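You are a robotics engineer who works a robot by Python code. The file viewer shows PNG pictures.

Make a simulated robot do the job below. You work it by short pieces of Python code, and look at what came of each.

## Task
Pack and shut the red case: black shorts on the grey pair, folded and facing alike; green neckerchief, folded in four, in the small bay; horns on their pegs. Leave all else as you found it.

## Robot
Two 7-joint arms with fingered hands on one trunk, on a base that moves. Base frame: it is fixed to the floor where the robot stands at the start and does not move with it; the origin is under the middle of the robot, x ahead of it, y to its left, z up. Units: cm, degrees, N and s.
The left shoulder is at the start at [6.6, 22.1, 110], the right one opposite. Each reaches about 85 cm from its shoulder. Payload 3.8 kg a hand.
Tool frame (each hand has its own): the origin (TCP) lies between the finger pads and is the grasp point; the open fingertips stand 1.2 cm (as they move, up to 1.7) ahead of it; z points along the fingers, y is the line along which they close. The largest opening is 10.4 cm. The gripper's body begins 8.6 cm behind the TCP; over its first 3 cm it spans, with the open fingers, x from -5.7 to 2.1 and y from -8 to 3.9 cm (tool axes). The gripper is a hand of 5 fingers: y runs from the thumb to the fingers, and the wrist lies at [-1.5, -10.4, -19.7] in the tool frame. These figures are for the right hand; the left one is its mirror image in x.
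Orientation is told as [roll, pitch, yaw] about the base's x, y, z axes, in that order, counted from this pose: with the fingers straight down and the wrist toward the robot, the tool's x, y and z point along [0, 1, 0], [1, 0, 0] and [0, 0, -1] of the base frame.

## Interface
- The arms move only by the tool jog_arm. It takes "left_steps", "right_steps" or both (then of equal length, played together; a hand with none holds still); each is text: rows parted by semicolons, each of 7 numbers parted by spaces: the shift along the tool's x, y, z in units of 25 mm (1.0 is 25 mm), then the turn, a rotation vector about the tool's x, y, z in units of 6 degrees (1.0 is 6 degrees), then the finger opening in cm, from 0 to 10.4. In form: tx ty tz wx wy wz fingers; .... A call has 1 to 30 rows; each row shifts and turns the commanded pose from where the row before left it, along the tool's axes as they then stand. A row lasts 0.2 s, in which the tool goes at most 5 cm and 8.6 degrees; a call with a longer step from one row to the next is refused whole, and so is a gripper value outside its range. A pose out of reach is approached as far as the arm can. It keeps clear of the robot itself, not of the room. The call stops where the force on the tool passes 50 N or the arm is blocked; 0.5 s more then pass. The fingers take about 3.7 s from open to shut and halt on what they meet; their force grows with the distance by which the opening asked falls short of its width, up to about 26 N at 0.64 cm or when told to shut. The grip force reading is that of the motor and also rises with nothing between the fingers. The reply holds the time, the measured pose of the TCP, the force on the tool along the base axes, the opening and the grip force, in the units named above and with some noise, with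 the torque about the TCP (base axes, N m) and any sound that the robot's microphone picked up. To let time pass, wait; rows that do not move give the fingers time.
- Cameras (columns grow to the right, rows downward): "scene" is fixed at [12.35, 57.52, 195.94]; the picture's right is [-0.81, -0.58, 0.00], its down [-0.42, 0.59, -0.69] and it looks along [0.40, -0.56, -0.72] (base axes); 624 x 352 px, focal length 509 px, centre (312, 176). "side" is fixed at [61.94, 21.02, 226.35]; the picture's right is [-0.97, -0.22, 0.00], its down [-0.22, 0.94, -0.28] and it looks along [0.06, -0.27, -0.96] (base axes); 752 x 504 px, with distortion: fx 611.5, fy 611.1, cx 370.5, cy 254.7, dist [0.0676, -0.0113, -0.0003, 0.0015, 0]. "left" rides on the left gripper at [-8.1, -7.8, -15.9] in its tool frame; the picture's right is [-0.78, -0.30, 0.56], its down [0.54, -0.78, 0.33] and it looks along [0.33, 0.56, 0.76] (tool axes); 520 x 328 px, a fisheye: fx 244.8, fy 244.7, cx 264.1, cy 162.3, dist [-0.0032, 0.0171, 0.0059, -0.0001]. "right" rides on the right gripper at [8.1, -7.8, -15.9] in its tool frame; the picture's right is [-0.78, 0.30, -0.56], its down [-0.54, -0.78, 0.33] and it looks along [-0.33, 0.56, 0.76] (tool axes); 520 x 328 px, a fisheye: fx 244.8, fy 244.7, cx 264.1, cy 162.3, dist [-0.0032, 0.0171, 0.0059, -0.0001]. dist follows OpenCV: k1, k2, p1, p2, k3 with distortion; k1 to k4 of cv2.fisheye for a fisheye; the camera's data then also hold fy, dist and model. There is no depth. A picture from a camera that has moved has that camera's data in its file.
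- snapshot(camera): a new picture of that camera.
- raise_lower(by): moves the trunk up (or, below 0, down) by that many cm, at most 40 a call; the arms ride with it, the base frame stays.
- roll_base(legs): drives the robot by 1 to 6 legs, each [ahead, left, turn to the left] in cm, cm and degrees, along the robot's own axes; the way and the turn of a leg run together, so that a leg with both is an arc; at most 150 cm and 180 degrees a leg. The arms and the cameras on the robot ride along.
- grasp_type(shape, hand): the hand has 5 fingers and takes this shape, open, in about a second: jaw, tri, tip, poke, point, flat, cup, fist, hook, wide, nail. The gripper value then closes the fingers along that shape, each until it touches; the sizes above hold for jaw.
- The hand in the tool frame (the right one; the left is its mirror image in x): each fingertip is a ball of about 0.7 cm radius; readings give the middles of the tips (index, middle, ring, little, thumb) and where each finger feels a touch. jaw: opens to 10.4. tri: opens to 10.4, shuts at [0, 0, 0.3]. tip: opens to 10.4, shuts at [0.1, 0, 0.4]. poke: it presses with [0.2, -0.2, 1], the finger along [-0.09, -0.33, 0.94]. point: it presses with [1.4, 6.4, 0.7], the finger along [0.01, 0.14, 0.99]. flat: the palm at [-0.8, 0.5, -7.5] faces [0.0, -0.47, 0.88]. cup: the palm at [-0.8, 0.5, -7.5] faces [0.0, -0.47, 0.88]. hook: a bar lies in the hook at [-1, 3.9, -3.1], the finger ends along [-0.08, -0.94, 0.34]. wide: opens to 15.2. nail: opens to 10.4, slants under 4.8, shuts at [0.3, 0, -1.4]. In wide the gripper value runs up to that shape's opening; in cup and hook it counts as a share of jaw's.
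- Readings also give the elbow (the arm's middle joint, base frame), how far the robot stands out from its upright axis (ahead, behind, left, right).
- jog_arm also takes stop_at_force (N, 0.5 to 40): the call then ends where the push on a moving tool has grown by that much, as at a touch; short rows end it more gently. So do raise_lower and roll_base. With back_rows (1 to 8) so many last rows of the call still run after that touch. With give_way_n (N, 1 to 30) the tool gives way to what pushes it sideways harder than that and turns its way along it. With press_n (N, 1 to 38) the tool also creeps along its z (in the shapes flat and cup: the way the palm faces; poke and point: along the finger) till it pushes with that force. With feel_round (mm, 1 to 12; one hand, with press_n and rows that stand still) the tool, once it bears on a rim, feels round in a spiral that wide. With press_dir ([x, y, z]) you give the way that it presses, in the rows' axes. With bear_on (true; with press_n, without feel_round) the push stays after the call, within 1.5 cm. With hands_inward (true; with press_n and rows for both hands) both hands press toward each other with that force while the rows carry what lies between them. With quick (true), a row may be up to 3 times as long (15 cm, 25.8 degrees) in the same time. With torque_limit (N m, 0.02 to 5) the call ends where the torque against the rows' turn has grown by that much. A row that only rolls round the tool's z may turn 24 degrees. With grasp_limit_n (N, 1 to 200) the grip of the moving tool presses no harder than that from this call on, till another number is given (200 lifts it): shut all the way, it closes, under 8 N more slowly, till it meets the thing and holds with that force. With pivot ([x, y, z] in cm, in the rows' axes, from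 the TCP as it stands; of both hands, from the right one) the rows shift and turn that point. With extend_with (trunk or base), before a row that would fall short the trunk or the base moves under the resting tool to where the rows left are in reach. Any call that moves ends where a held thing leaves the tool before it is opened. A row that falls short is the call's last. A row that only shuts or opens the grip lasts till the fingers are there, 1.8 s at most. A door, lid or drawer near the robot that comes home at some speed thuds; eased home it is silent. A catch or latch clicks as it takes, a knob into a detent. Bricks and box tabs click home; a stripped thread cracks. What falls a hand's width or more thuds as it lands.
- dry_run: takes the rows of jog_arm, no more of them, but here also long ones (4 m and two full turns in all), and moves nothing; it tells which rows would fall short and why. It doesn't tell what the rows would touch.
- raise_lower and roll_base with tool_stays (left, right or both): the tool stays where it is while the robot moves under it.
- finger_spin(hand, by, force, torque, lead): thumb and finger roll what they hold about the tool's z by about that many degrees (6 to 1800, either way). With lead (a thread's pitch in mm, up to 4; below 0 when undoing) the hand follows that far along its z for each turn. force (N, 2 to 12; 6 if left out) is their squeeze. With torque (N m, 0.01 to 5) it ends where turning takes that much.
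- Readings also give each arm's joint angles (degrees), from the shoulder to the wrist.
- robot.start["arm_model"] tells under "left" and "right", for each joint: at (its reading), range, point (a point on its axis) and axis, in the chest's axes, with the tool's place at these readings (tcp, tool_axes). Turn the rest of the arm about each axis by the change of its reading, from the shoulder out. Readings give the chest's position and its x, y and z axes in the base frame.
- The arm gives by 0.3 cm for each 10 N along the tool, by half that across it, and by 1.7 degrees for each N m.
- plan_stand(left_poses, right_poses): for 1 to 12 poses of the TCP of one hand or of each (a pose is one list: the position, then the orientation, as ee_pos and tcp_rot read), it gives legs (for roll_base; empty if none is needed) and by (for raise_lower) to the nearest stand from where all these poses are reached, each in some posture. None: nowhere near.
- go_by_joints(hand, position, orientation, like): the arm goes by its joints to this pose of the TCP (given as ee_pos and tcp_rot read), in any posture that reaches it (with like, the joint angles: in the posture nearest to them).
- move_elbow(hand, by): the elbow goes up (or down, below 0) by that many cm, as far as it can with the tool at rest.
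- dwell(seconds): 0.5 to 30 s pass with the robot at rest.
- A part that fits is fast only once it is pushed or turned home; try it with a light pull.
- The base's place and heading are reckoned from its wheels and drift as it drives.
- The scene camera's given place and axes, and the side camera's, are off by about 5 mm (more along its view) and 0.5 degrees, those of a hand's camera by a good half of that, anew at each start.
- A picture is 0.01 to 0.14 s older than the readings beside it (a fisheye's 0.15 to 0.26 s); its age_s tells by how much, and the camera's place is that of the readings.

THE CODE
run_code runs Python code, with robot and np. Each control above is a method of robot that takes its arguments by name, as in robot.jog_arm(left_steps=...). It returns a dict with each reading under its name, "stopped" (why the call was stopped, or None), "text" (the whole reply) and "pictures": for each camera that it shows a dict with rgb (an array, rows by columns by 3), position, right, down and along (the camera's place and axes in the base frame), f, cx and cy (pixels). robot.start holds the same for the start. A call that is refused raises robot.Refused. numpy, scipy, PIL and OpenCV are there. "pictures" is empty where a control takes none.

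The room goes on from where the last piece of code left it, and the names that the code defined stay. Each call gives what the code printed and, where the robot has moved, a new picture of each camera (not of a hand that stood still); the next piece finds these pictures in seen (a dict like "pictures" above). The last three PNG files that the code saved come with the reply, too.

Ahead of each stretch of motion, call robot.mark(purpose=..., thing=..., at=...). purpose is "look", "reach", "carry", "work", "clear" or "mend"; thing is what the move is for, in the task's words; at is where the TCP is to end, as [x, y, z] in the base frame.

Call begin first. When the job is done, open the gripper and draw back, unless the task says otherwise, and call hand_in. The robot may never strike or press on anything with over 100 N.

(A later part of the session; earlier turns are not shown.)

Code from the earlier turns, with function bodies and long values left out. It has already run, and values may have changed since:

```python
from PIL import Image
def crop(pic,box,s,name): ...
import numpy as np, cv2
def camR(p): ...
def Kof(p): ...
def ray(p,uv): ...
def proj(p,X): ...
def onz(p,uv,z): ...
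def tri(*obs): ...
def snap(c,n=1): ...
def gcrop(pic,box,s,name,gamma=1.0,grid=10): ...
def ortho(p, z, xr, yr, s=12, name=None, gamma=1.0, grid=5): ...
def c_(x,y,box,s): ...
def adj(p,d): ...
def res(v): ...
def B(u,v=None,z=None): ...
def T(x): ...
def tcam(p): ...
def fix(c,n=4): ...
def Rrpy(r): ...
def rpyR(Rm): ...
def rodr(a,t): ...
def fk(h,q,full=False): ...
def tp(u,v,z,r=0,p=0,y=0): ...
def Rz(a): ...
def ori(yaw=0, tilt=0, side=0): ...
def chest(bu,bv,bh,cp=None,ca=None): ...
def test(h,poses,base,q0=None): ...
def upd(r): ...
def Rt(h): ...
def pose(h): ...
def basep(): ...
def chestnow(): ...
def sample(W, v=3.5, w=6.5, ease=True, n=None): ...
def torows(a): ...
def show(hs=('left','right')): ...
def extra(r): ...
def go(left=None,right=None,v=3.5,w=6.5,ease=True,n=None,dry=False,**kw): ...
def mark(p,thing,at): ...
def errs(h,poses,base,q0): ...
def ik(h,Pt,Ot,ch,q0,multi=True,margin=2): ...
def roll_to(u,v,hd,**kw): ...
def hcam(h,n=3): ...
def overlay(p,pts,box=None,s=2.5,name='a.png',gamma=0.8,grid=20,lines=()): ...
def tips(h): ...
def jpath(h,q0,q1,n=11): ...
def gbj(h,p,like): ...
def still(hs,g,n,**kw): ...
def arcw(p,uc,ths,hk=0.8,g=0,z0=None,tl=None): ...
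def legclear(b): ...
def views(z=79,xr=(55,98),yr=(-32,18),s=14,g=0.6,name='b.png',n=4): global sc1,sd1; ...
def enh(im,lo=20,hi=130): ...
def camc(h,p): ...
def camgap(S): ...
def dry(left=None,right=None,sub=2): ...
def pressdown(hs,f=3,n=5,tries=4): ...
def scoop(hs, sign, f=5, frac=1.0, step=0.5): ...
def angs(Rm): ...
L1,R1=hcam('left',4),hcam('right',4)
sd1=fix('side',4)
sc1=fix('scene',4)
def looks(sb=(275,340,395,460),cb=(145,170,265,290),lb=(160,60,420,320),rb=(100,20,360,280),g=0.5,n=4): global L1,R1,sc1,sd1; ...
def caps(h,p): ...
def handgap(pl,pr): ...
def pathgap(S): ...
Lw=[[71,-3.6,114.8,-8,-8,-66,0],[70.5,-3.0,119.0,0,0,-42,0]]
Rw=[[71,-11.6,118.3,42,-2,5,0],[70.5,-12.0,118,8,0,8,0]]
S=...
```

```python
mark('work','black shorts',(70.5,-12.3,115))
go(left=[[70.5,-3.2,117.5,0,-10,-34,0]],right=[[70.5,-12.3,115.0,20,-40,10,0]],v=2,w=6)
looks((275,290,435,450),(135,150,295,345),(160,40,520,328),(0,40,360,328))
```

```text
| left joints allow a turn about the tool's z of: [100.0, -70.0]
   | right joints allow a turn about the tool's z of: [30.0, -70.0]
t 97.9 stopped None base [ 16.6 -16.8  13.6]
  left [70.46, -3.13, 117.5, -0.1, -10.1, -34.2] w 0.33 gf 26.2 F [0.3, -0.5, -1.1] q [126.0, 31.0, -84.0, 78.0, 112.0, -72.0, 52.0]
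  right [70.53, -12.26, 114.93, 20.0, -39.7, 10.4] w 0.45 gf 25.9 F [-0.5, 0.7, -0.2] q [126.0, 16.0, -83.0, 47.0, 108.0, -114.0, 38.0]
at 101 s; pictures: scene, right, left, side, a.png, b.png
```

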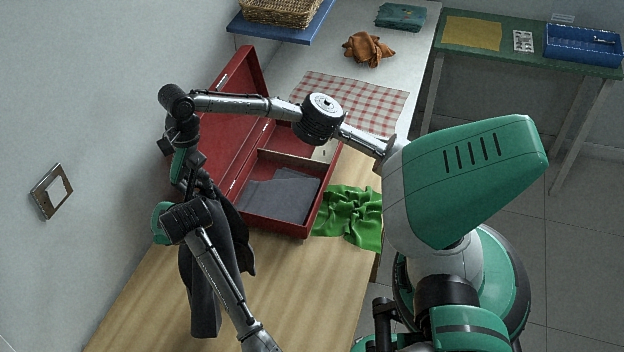

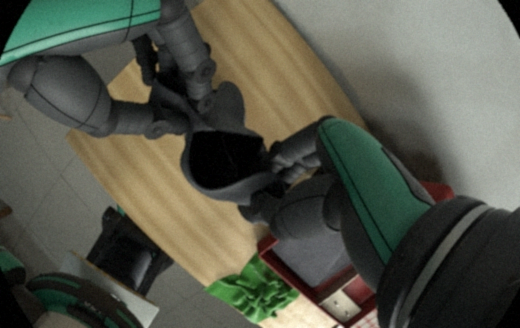

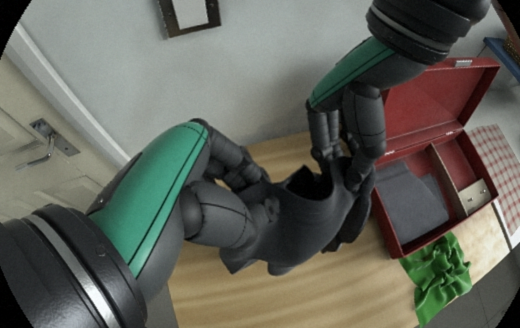

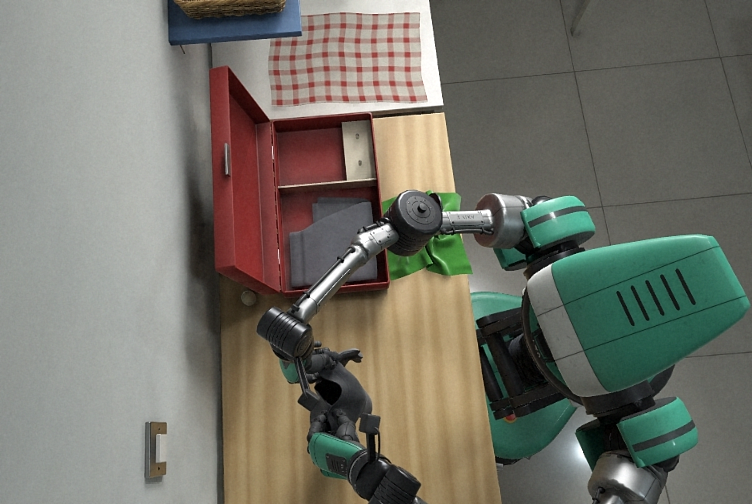

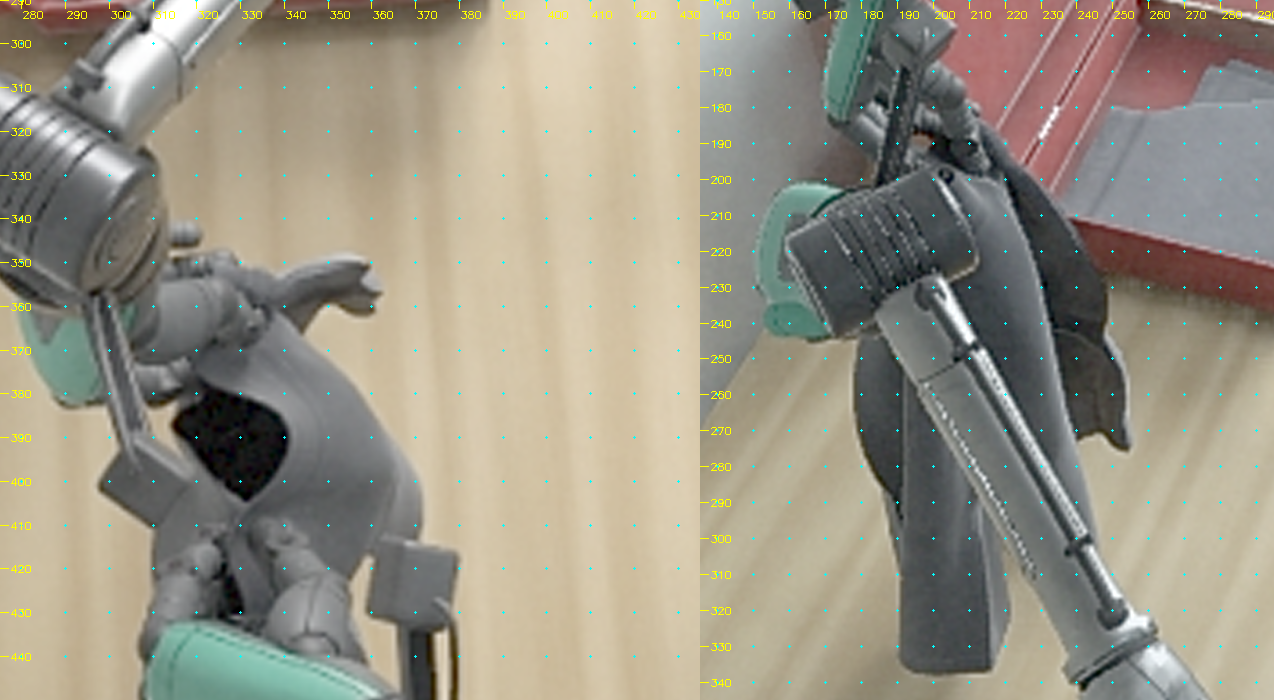

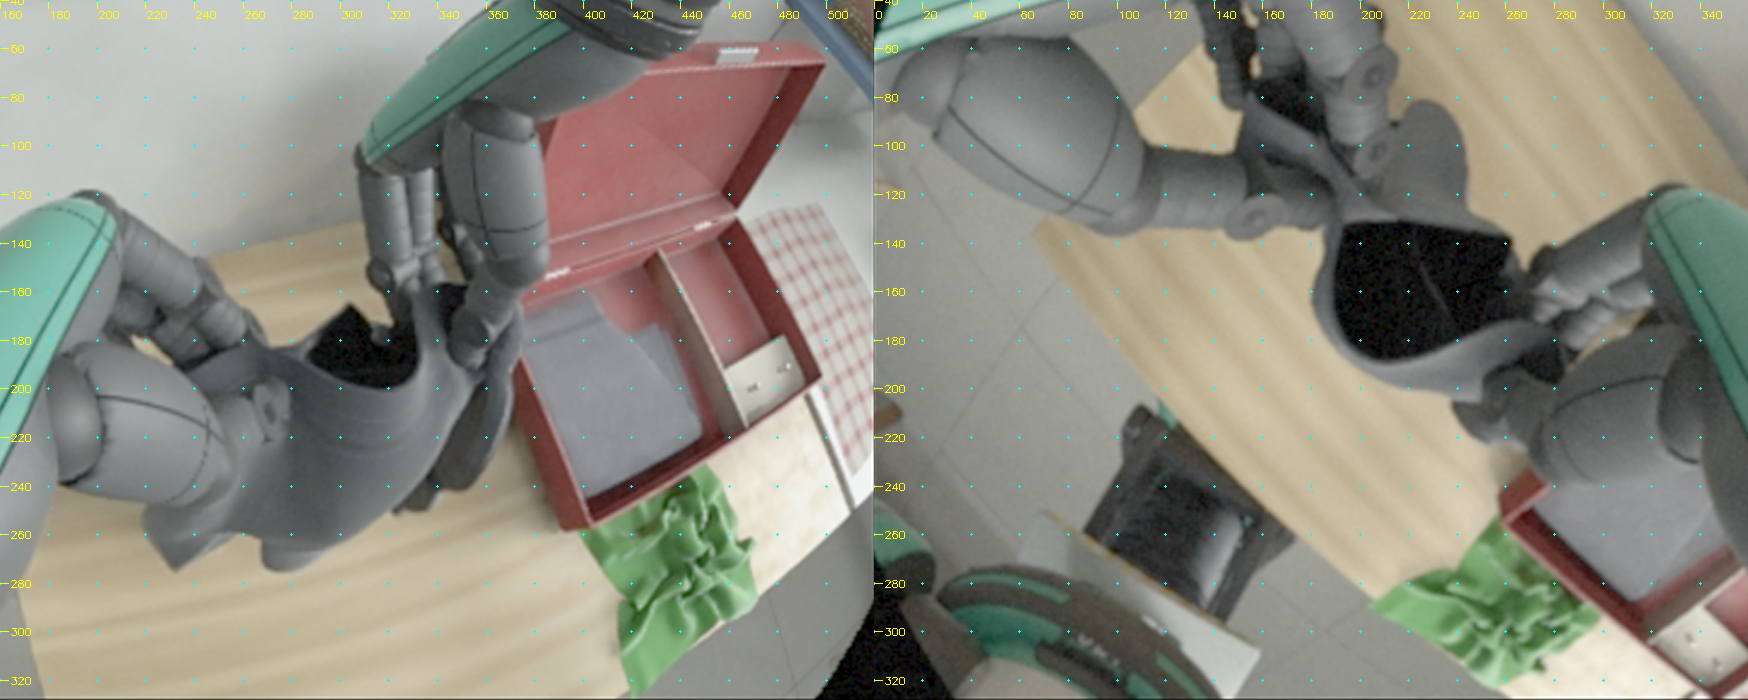

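```python
def pair(u,v,z,al,sp,rt,lt,ry=12,g=0):
    a=np.radians(al)
    return [u,v+sp*np.cos(a),z+sp*np.sin(a),0,lt,-46+al*0.8,g],[u,v,z,ry,rt,7+al*0.2,g]
def pairs(lst):
    o=[pair(*x) for x in lst]; return dict(left=[a for a,b in o],right=[b for a,b in o])
W=pairs([(77,-14.5,114.8,13,9.9,-26,-5,16),(82,-16,113.2,11,10.1,-16,0,14),(79.5,-14.3,110.8,8,10.1,-18,-3,14),(75,-12.3,108.3,3,10.1,-22,-6,14),(70,-11,104.5,0,10.1,-24,-8,12)])
S=dry(sub=4,**W); print(pathgap(S))
mark('work','black shorts',(70,-11,104.5))
go(v=1.6,w=4,**W)
looks((235,290,435,480),(115,160,305,350),(160,40,520,328),(0,40,360,328))
```

```text
20 rows: every row is in reach
(5.2, 'cam', 'cam')
   | left joints allow a turn about the tool's z of: [120.0, -110.0]
   | right joints allow a turn about the tool's z of: [80.0, -120.0]
t 105.3 stopped None base [ 16.6 -16.8  13.6]
  left [69.99, -0.96, 104.57, -0.2, -8.0, -45.9] w 0.33 gf 25.8 F [0.4, -0.4, -0.6] q [110.0, 47.0, -87.0, 97.0, 109.0, -49.0, 52.0]
  right [69.92, -11.08, 104.54, 12.3, -24.3, 7.0] w 0.45 gf 26.4 F [-0.1, 0.8, 0.2] q [121.0, 33.0, -89.0, 85.0, 98.0, -91.0, 58.0]
at 106 s; pictures: scene, right, left, side, a.png, b.png
```

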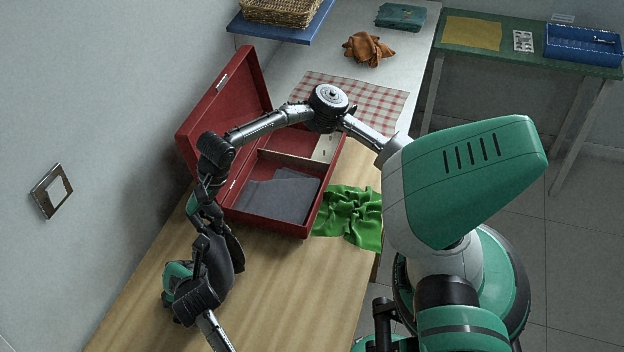

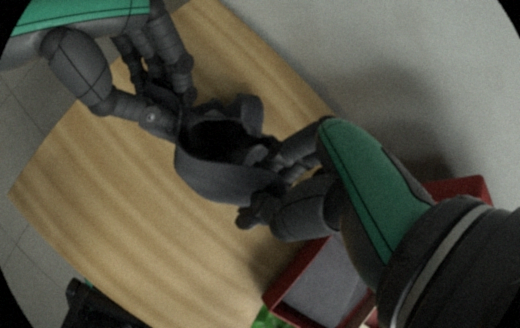

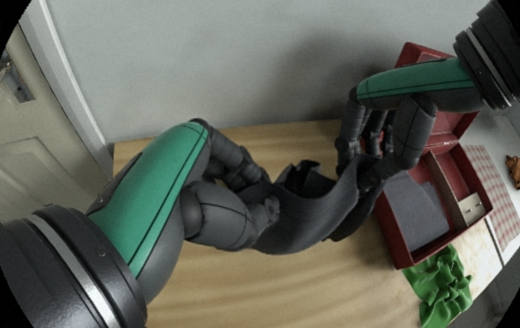

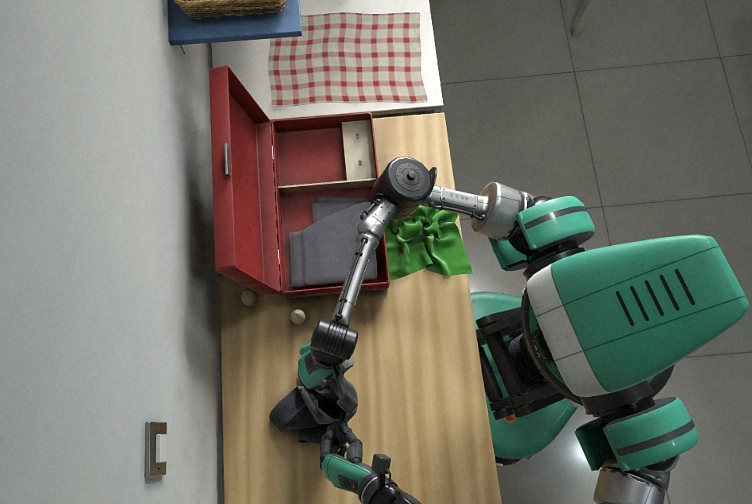

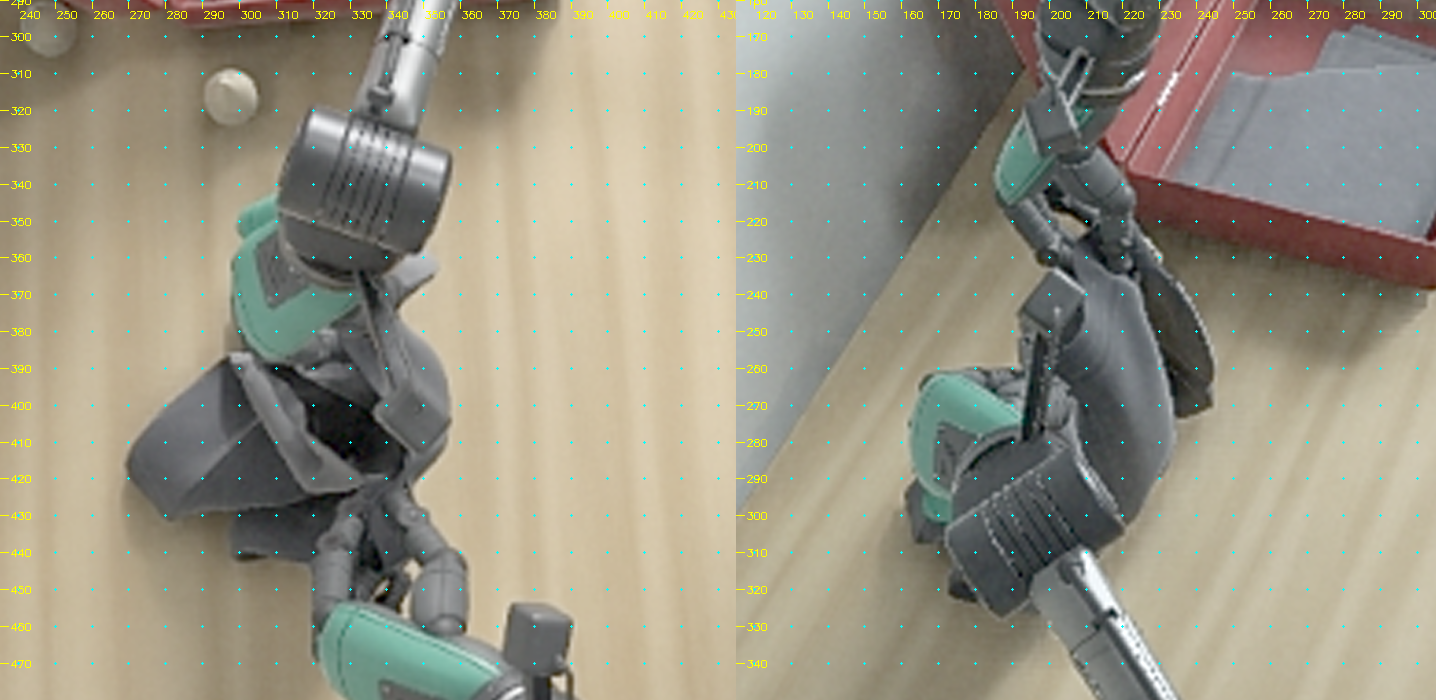

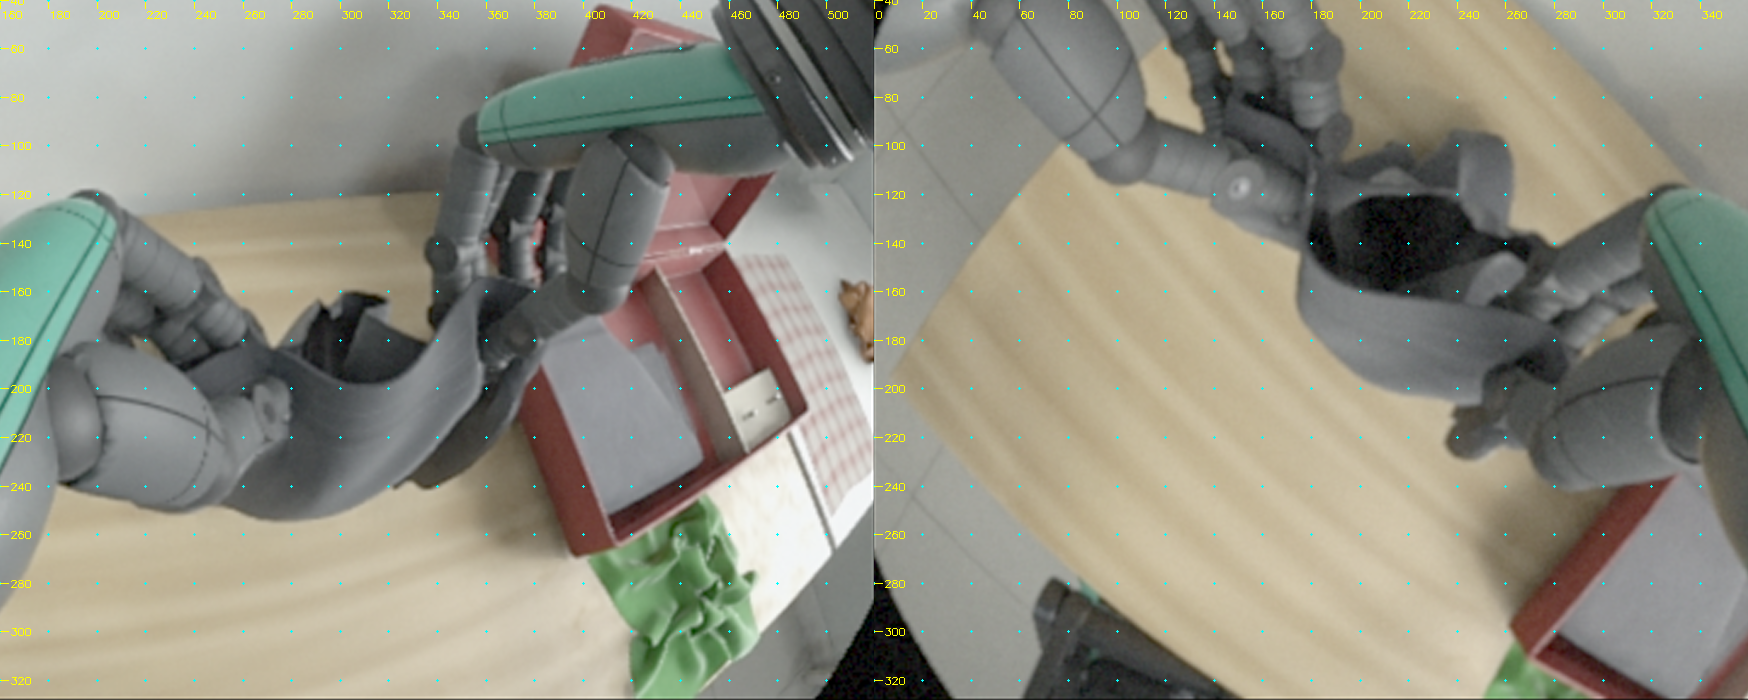

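```python
sd1=fix('side',12); sc1=fix('scene',12); L1,R1=hcam('left',12),hcam('right',12)
def two(p,b,q,c,name,H=900,lo=15,hi=150,gr=10):
    a=enh(gcrop(p,b,H/(b[3]-b[1]),None,1,gr),lo,hi); e=enh(gcrop(q,c,H/(c[3]-c[1]),None,1,gr),lo,hi); m=min(len(a),len(e)); Image.fromarray(np.hstack([a[:m],e[:m]])).save(name)
two(sd1,(260,345,370,455),sc1,(155,210,255,330),'a.png',800,10,120)
two(L1,(240,130,400,270),R1,(150,80,300,240),'b.png',750,10,120,20)
print(tri((sc1,(244,270)),(sd1,(352,362)),(R1,(238,222))))
print(tri((sd1,(297,386)),(R1,(275,142))),onz(sd1,[(269,417),(281,431),(298,440)],79).round(1))
```

```text
(array([ 67.51, -15.37,  84.52]), [0.66, 0.16, 0.7])
(array([ 79.52, -10.87,  90.41]), [0.27, 0.27]) [[87.7 -5.2 79. ]
 [85.1 -1.8 79. ]
 [81.3  0.5 79. ]]
at 106 s; pictures: a.png, b.png
```

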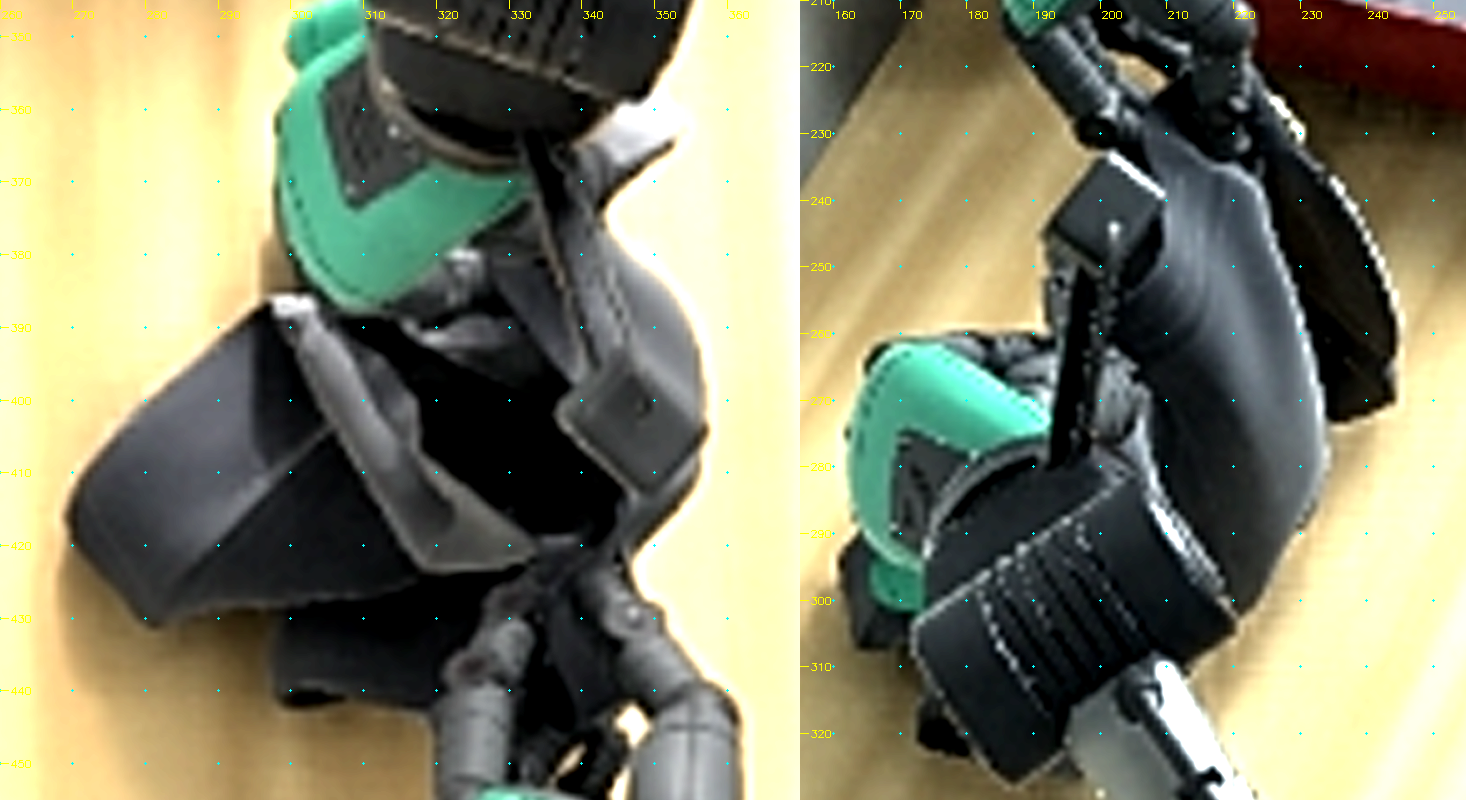

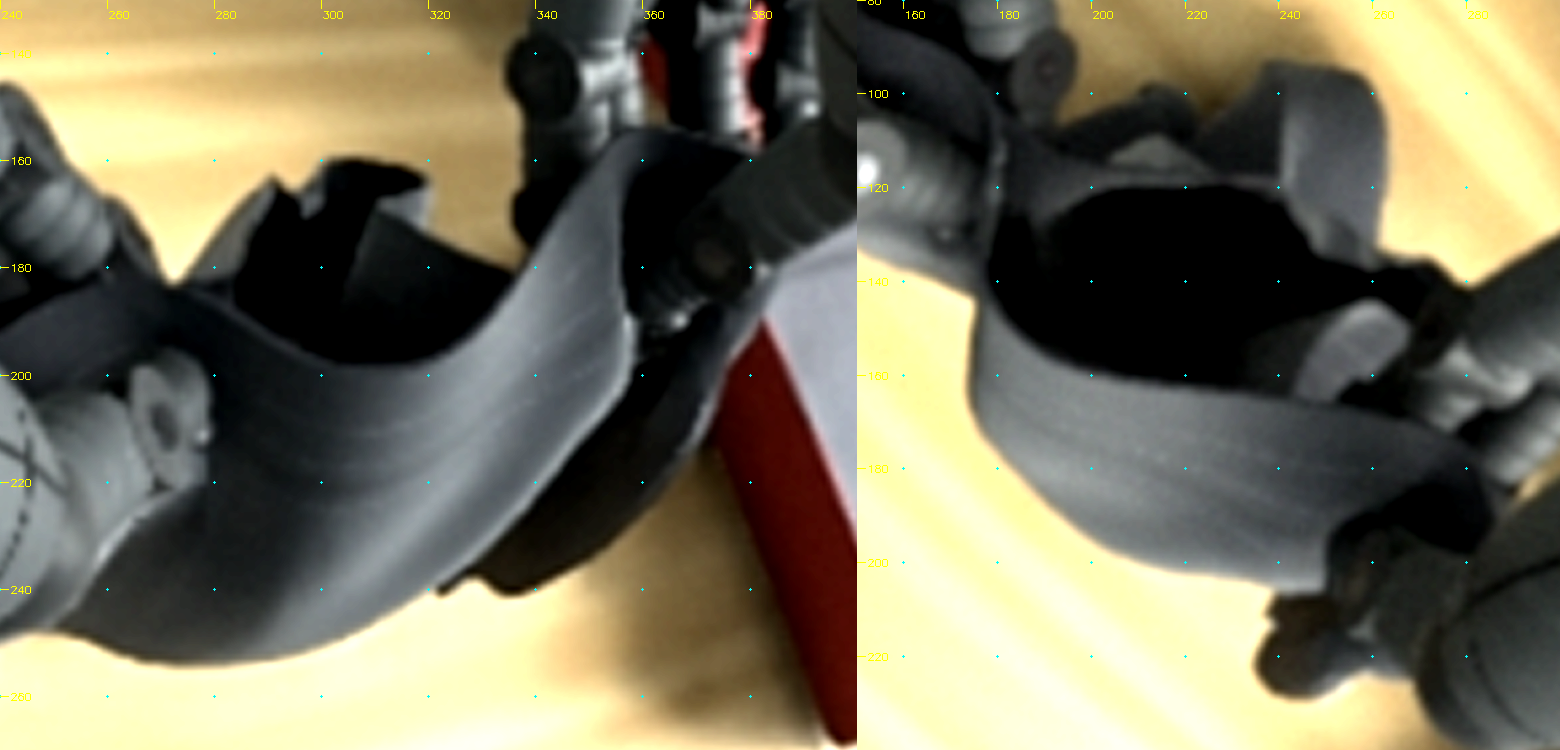

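```python
W=pairs([(63,-11,98,0,10.3,-22,-8,10),(56,-11,90,0,10.4,-18,-8,8),(51.5,-11,83.5,0,10.4,-15,-8,6)])
S=dry(sub=5,**W); print(pathgap(S))
mark('mend','black shorts',(51.5,-11,83.5))
go(v=1.8,w=4,**W)
looks((235,320,455,504),(115,200,325,352),(160,40,520,328),(0,40,360,328))
views(xr=(40,98),yr=(-32,18))
```

```text
15 rows: every row is in reach
(6.8, 'cam', 'cam')
   | left joints allow a turn about the tool's z of: [0.0, -170.0]
   | right joints allow a turn about the tool's z of: [120.0, -260.0]
t 109.8 stopped None base [ 16.6 -16.8  13.6]
  left [51.43, -0.58, 83.54, -0.2, -8.1, -45.9] w 0.33 gf 26.0 F [0.3, -0.5, 0.0] q [91.0, 75.0, -105.0, 135.0, 67.0, -24.0, 70.0]
  right [51.57, -10.98, 83.45, 5.9, -14.7, 6.9] w 0.45 gf 25.9 F [0.3, 0.9, 0.2] q [109.0, 40.0, -106.0, 136.0, 63.0, -79.0, 112.0]
at 110 s; pictures: scene, right, left, side, a.png, b.png
```

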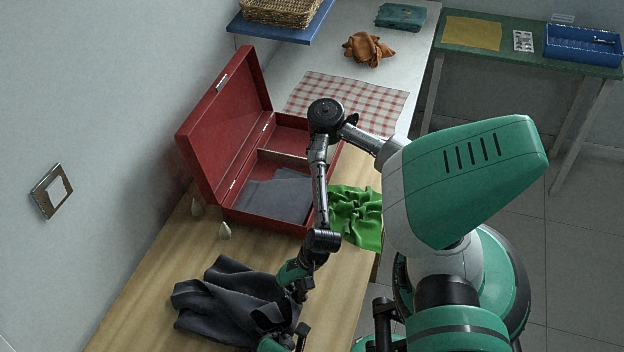

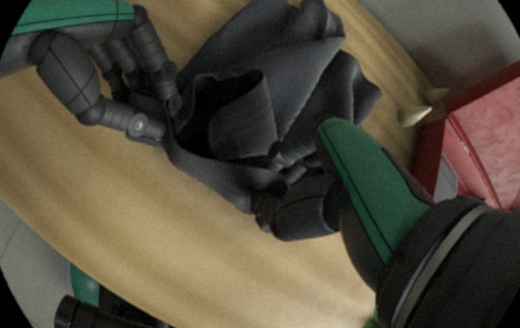

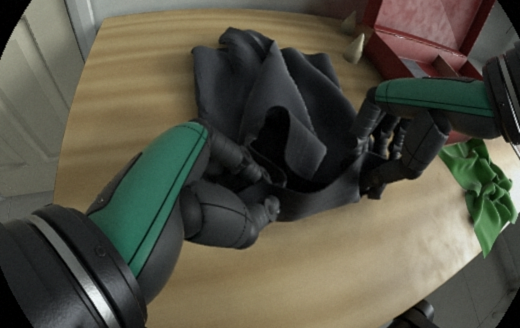

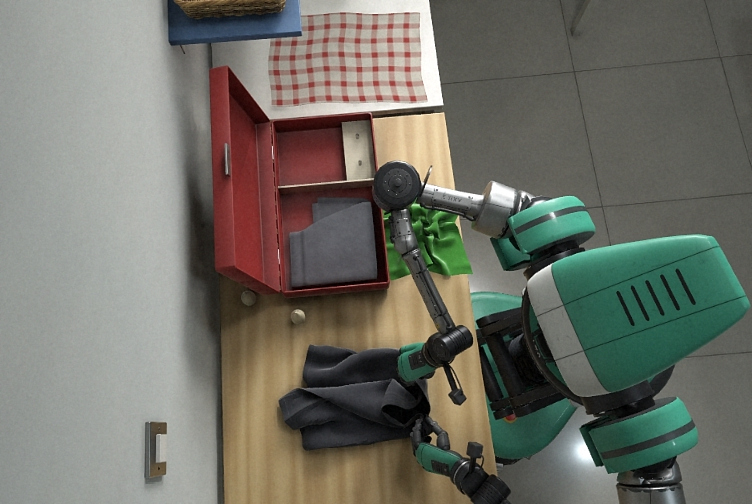

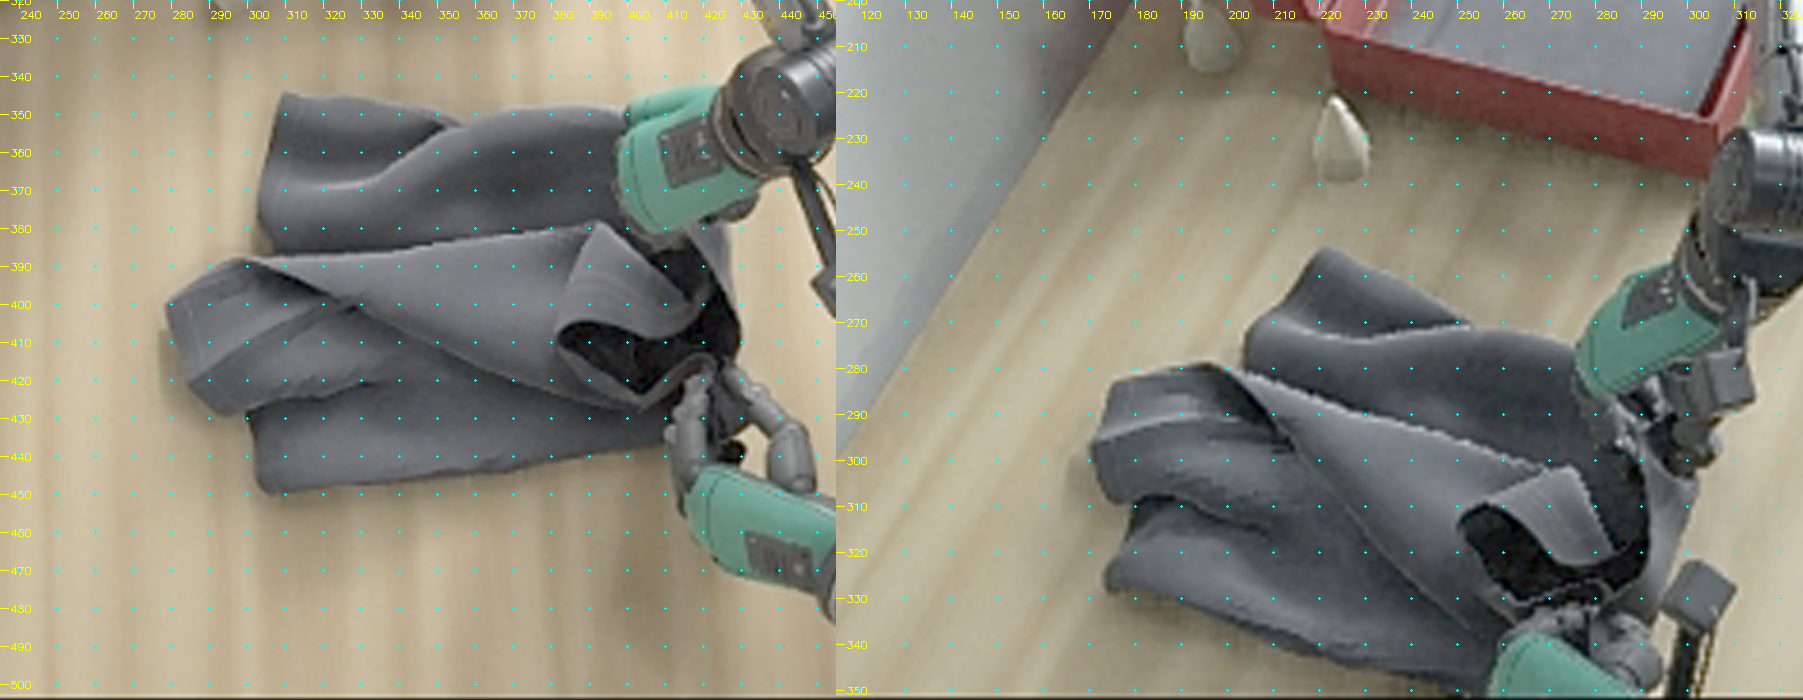

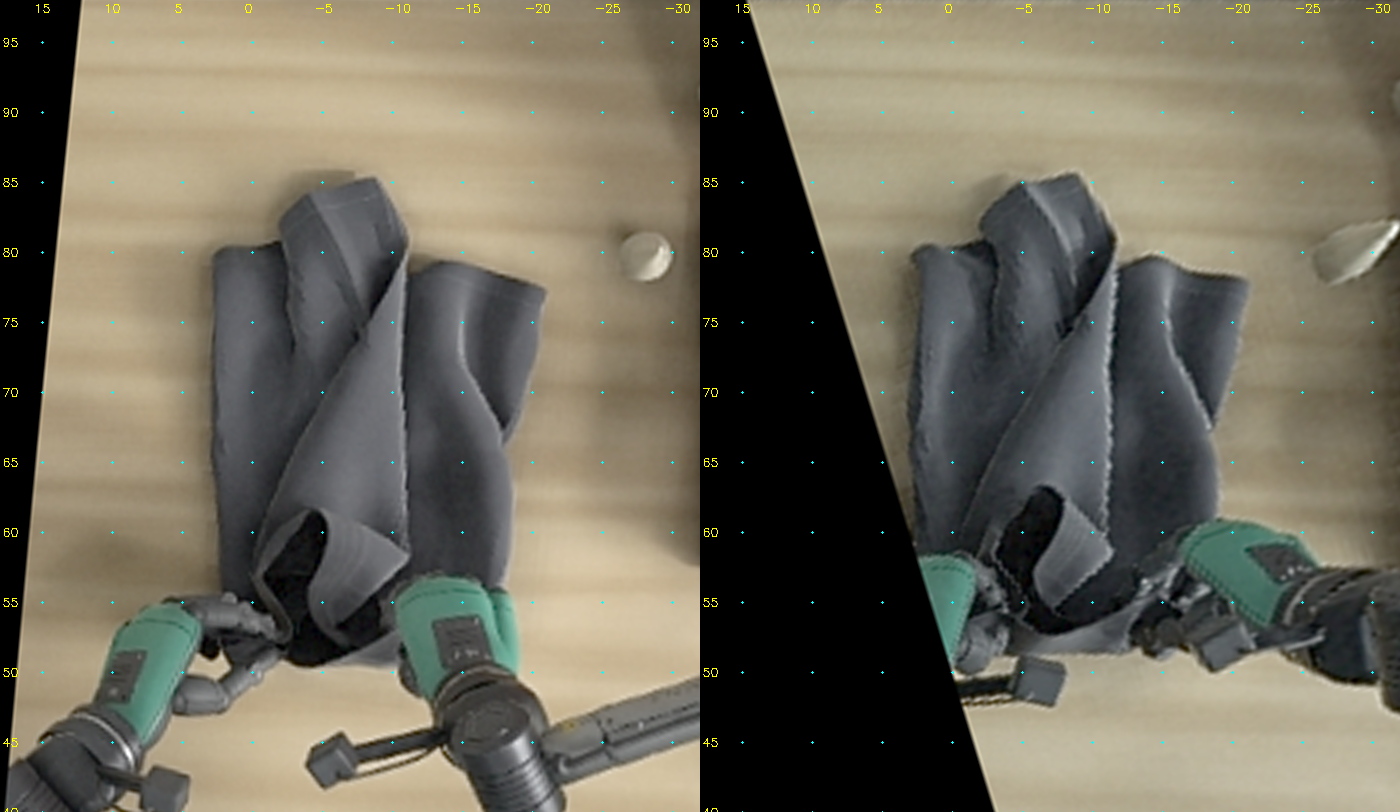

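```python
sd1=fix('side',12); sc1=fix('scene',12); L1,R1=hcam('left',12),hcam('right',12)
Image.fromarray(enh(gcrop(L1,(180,15,400,235),5,None,1,20),5,105)).save('a.png')
Image.fromarray(enh(gcrop(R1,(150,0,400,235),5,None,1,20),5,105)).save('b.png')
two(sd1,(270,335,440,460),sc1,(165,245,310,352),'c.png',620,5,120)
```

```text
at 110 s; pictures: a.png, b.png, c.png
```

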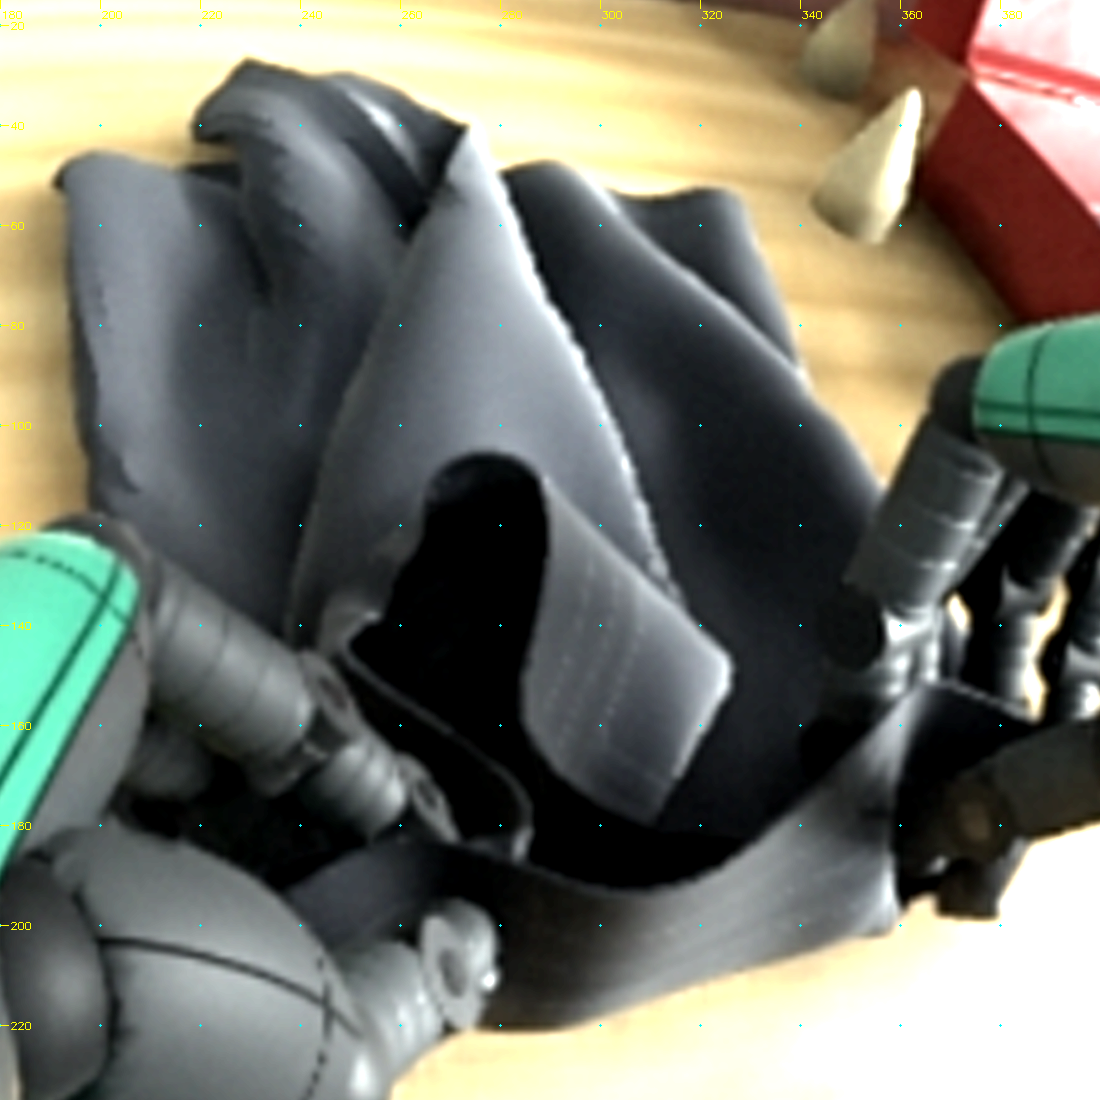

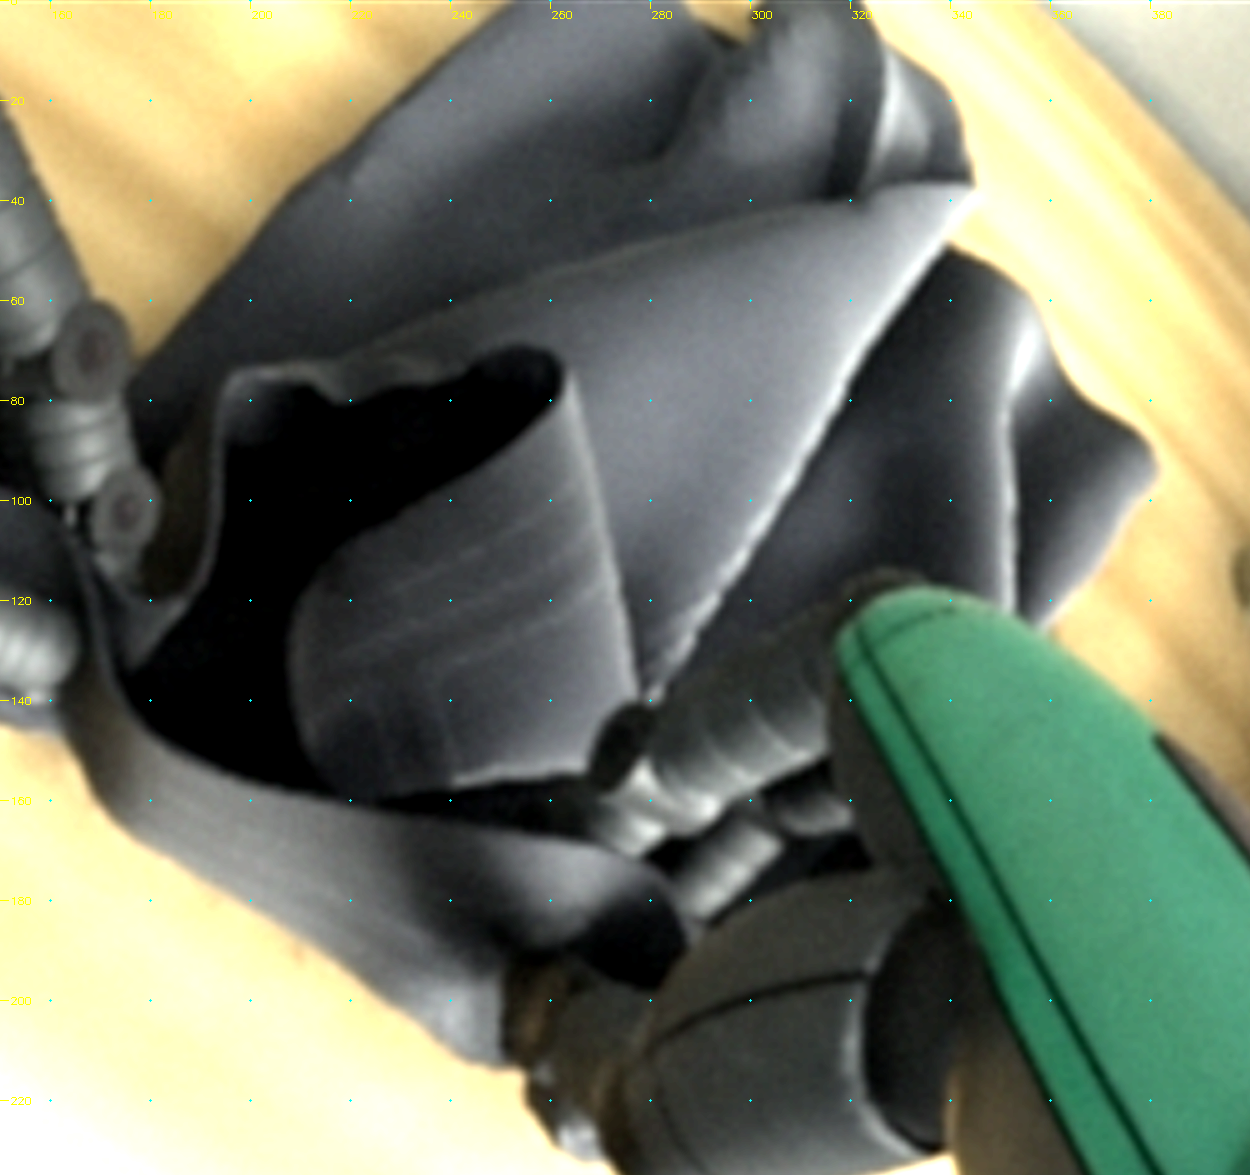

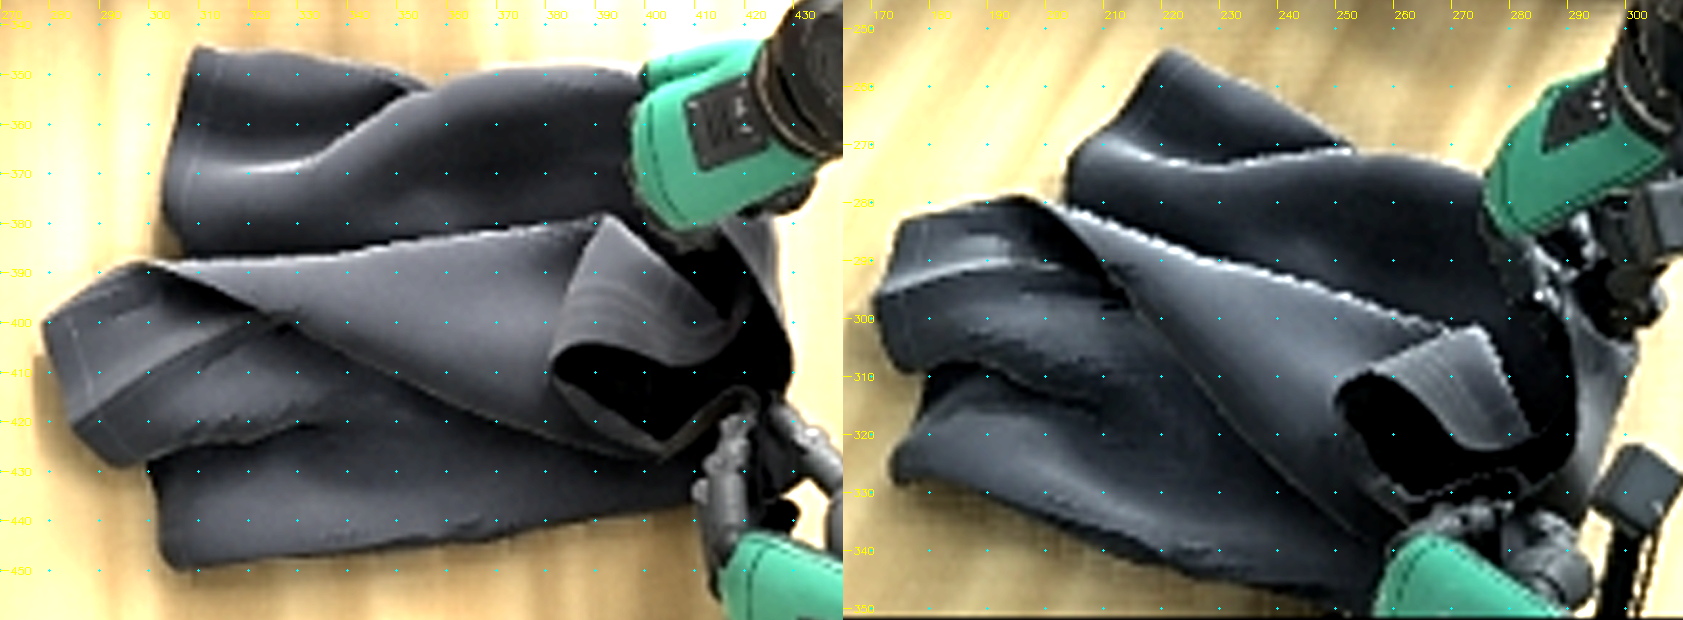

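```python
mark('mend','black shorts',(41.5,-11,82.5))
r=roll_to(6.6,-16.8,13.6)
pl,pr=pose('left'),pose('right')
Lw=[[pl[0]-1.0,pl[1],82.7,0,-4,-44,0]]; Rw=[[pr[0]-1.0,pr[1],81.8,6,-8,7,0]]
dry(left=Lw+[[pl[0]-1,pl[1]+6,92,-10,-10,-30,5]],right=Rw+[[pr[0]-0.5,pr[1]-5,91,10,-10,5,5]],sub=3)
```

```text
t 111.7 stopped None base [  6.1 -17.   13.5]
  left [41.39, -0.66, 83.46, 0.2, -8.2, -45.9] w 0.33 gf 26.3 F [0.3, -0.3, 0.0] q [91.0, 75.0, -105.0, 135.0, 66.0, -24.0, 71.0]
  right [41.54, -11.06, 83.4, 5.8, -14.7, 6.9] w 0.45 gf 26.1 F [0.1, 0.3, 0.2] q [109.0, 40.0, -106.0, 136.0, 62.0, -79.0, 112.0]
6 rows: right hand would fall short: row 5, 6 (row 5: joint 4 at its end (1 is at the shoulder); short by 1.6 cm and 1.0 degrees; the last pose is in reach with the trunk moved by 5.0 cm; with extend_with the robot looks for a place from which the rows are in reach)
at 112 s; pictures: scene, right, left, side
```

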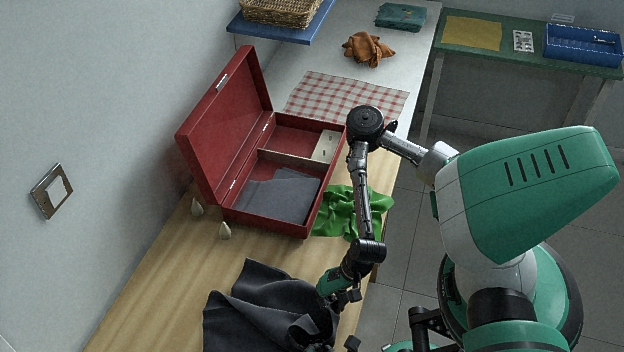

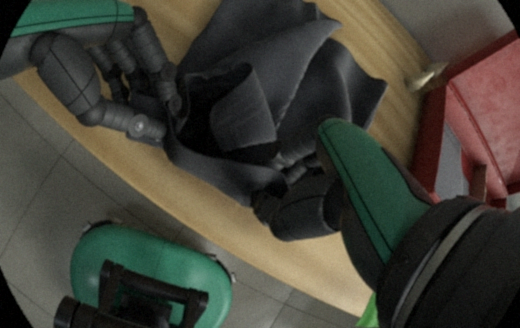

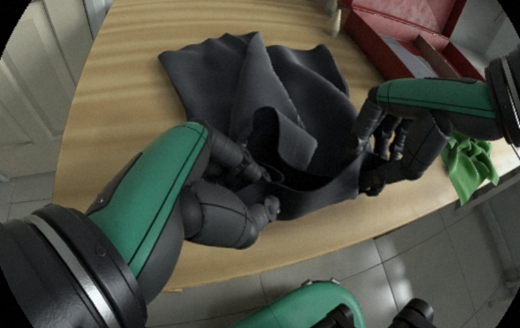

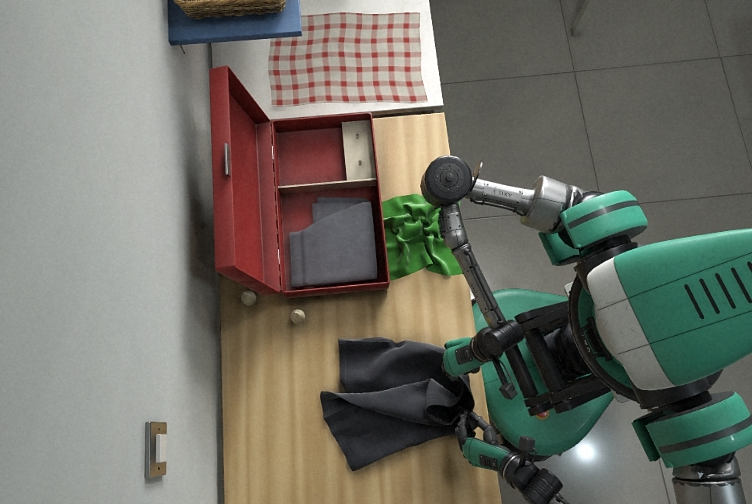

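```python
go(left=[[40.4,-0.7,82.7,0,-6,-44,0]],right=[[40.5,-11.3,81.8,6,-12,7,0]],v=1)
mark('clear','black shorts',(46,-17,94))
r=still(('left','right'),3.5,1)
Lw=[[40.5,3,86.5,-5,-8,-40,4],[44,9,94,-15,-8,-20,4.5]]; Rw=[[41,-12.5,87,6,-14,7,4],[47,-17,95,5,-10,4,4.5]]
dry(left=Lw,right=Rw,sub=4)
go(left=Lw,right=Rw,v=2)
views(xr=(28,82),yr=(-30,18))
L1,R1=hcam('left',8),hcam('right',8)
two(L1,(200,0,520,300),R1,(0,0,320,300),'a.png',750,5,130,20)
```

```text
| left joints allow a turn about the tool's z of: [10.0, -170.0]
   | right joints allow a turn about the tool's z of: [70.0, -70.0]
t 113.0 stopped None base [  6.1 -17.   13.5]
  left [40.36, -0.76, 82.78, -0.1, -5.9, -44.2] w 0.33 gf 26.1 F [0.4, -0.3, 0.0] q [88.0, 76.0, -105.0, 137.0, 58.0, -23.0, 75.0]
  right [40.43, -11.28, 81.89, 5.9, -12.1, 7.0] w 0.45 gf 26.1 F [0.3, 0.4, 0.1] q [107.0, 39.0, -108.0, 139.0, 56.0, -81.0, 116.0]
   | left joints allow a turn about the tool's z of: [10.0, -170.0]
   | right joints allow a turn about the tool's z of: [70.0, -70.0]
t 114.7 stopped None base [  6.1 -17.   13.5]
  left [40.37, -0.74, 82.77, -0.1, -5.9, -44.2] w 3.63 gf 0.1 F [0.3, -0.3, 0.1] q [88.0, 76.0, -105.0, 137.0, 58.0, -23.0, 75.0]
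  right [40.44, -11.27, 81.85, 5.9, -12.1, 7.0] w 3.72 gf 0.1 F [-0.2, 0.7, 0.3] q [107.0, 39.0, -108.0, 139.0, 56.0, -81.0, 116.0]
8 rows: every row is in reach
   | left joints allow a turn about the tool's z of: [180.0, -170.0]
   | right joints allow a turn about the tool's z of: [120.0, -240.0]
t 117.3 stopped None base [  6.1 -17.   13.5]
  left [44.02, 8.91, 93.93, -14.7, -8.0, -19.8] w 4.47 gf 0.0 F [0.4, -0.6, 0.1] q [108.0, 74.0, -91.0, 126.0, 98.0, -59.0, 30.0]
  right [46.99, -17.04, 95.01, 5.3, -10.0, 3.9] w 4.5 gf 0.0 F [-0.2, 0.7, 0.3] q [121.0, 55.0, -95.0, 137.0, 79.0, -86.0, 92.0]
at 117 s; pictures: scene, right, left, side, b.png, a.png
```

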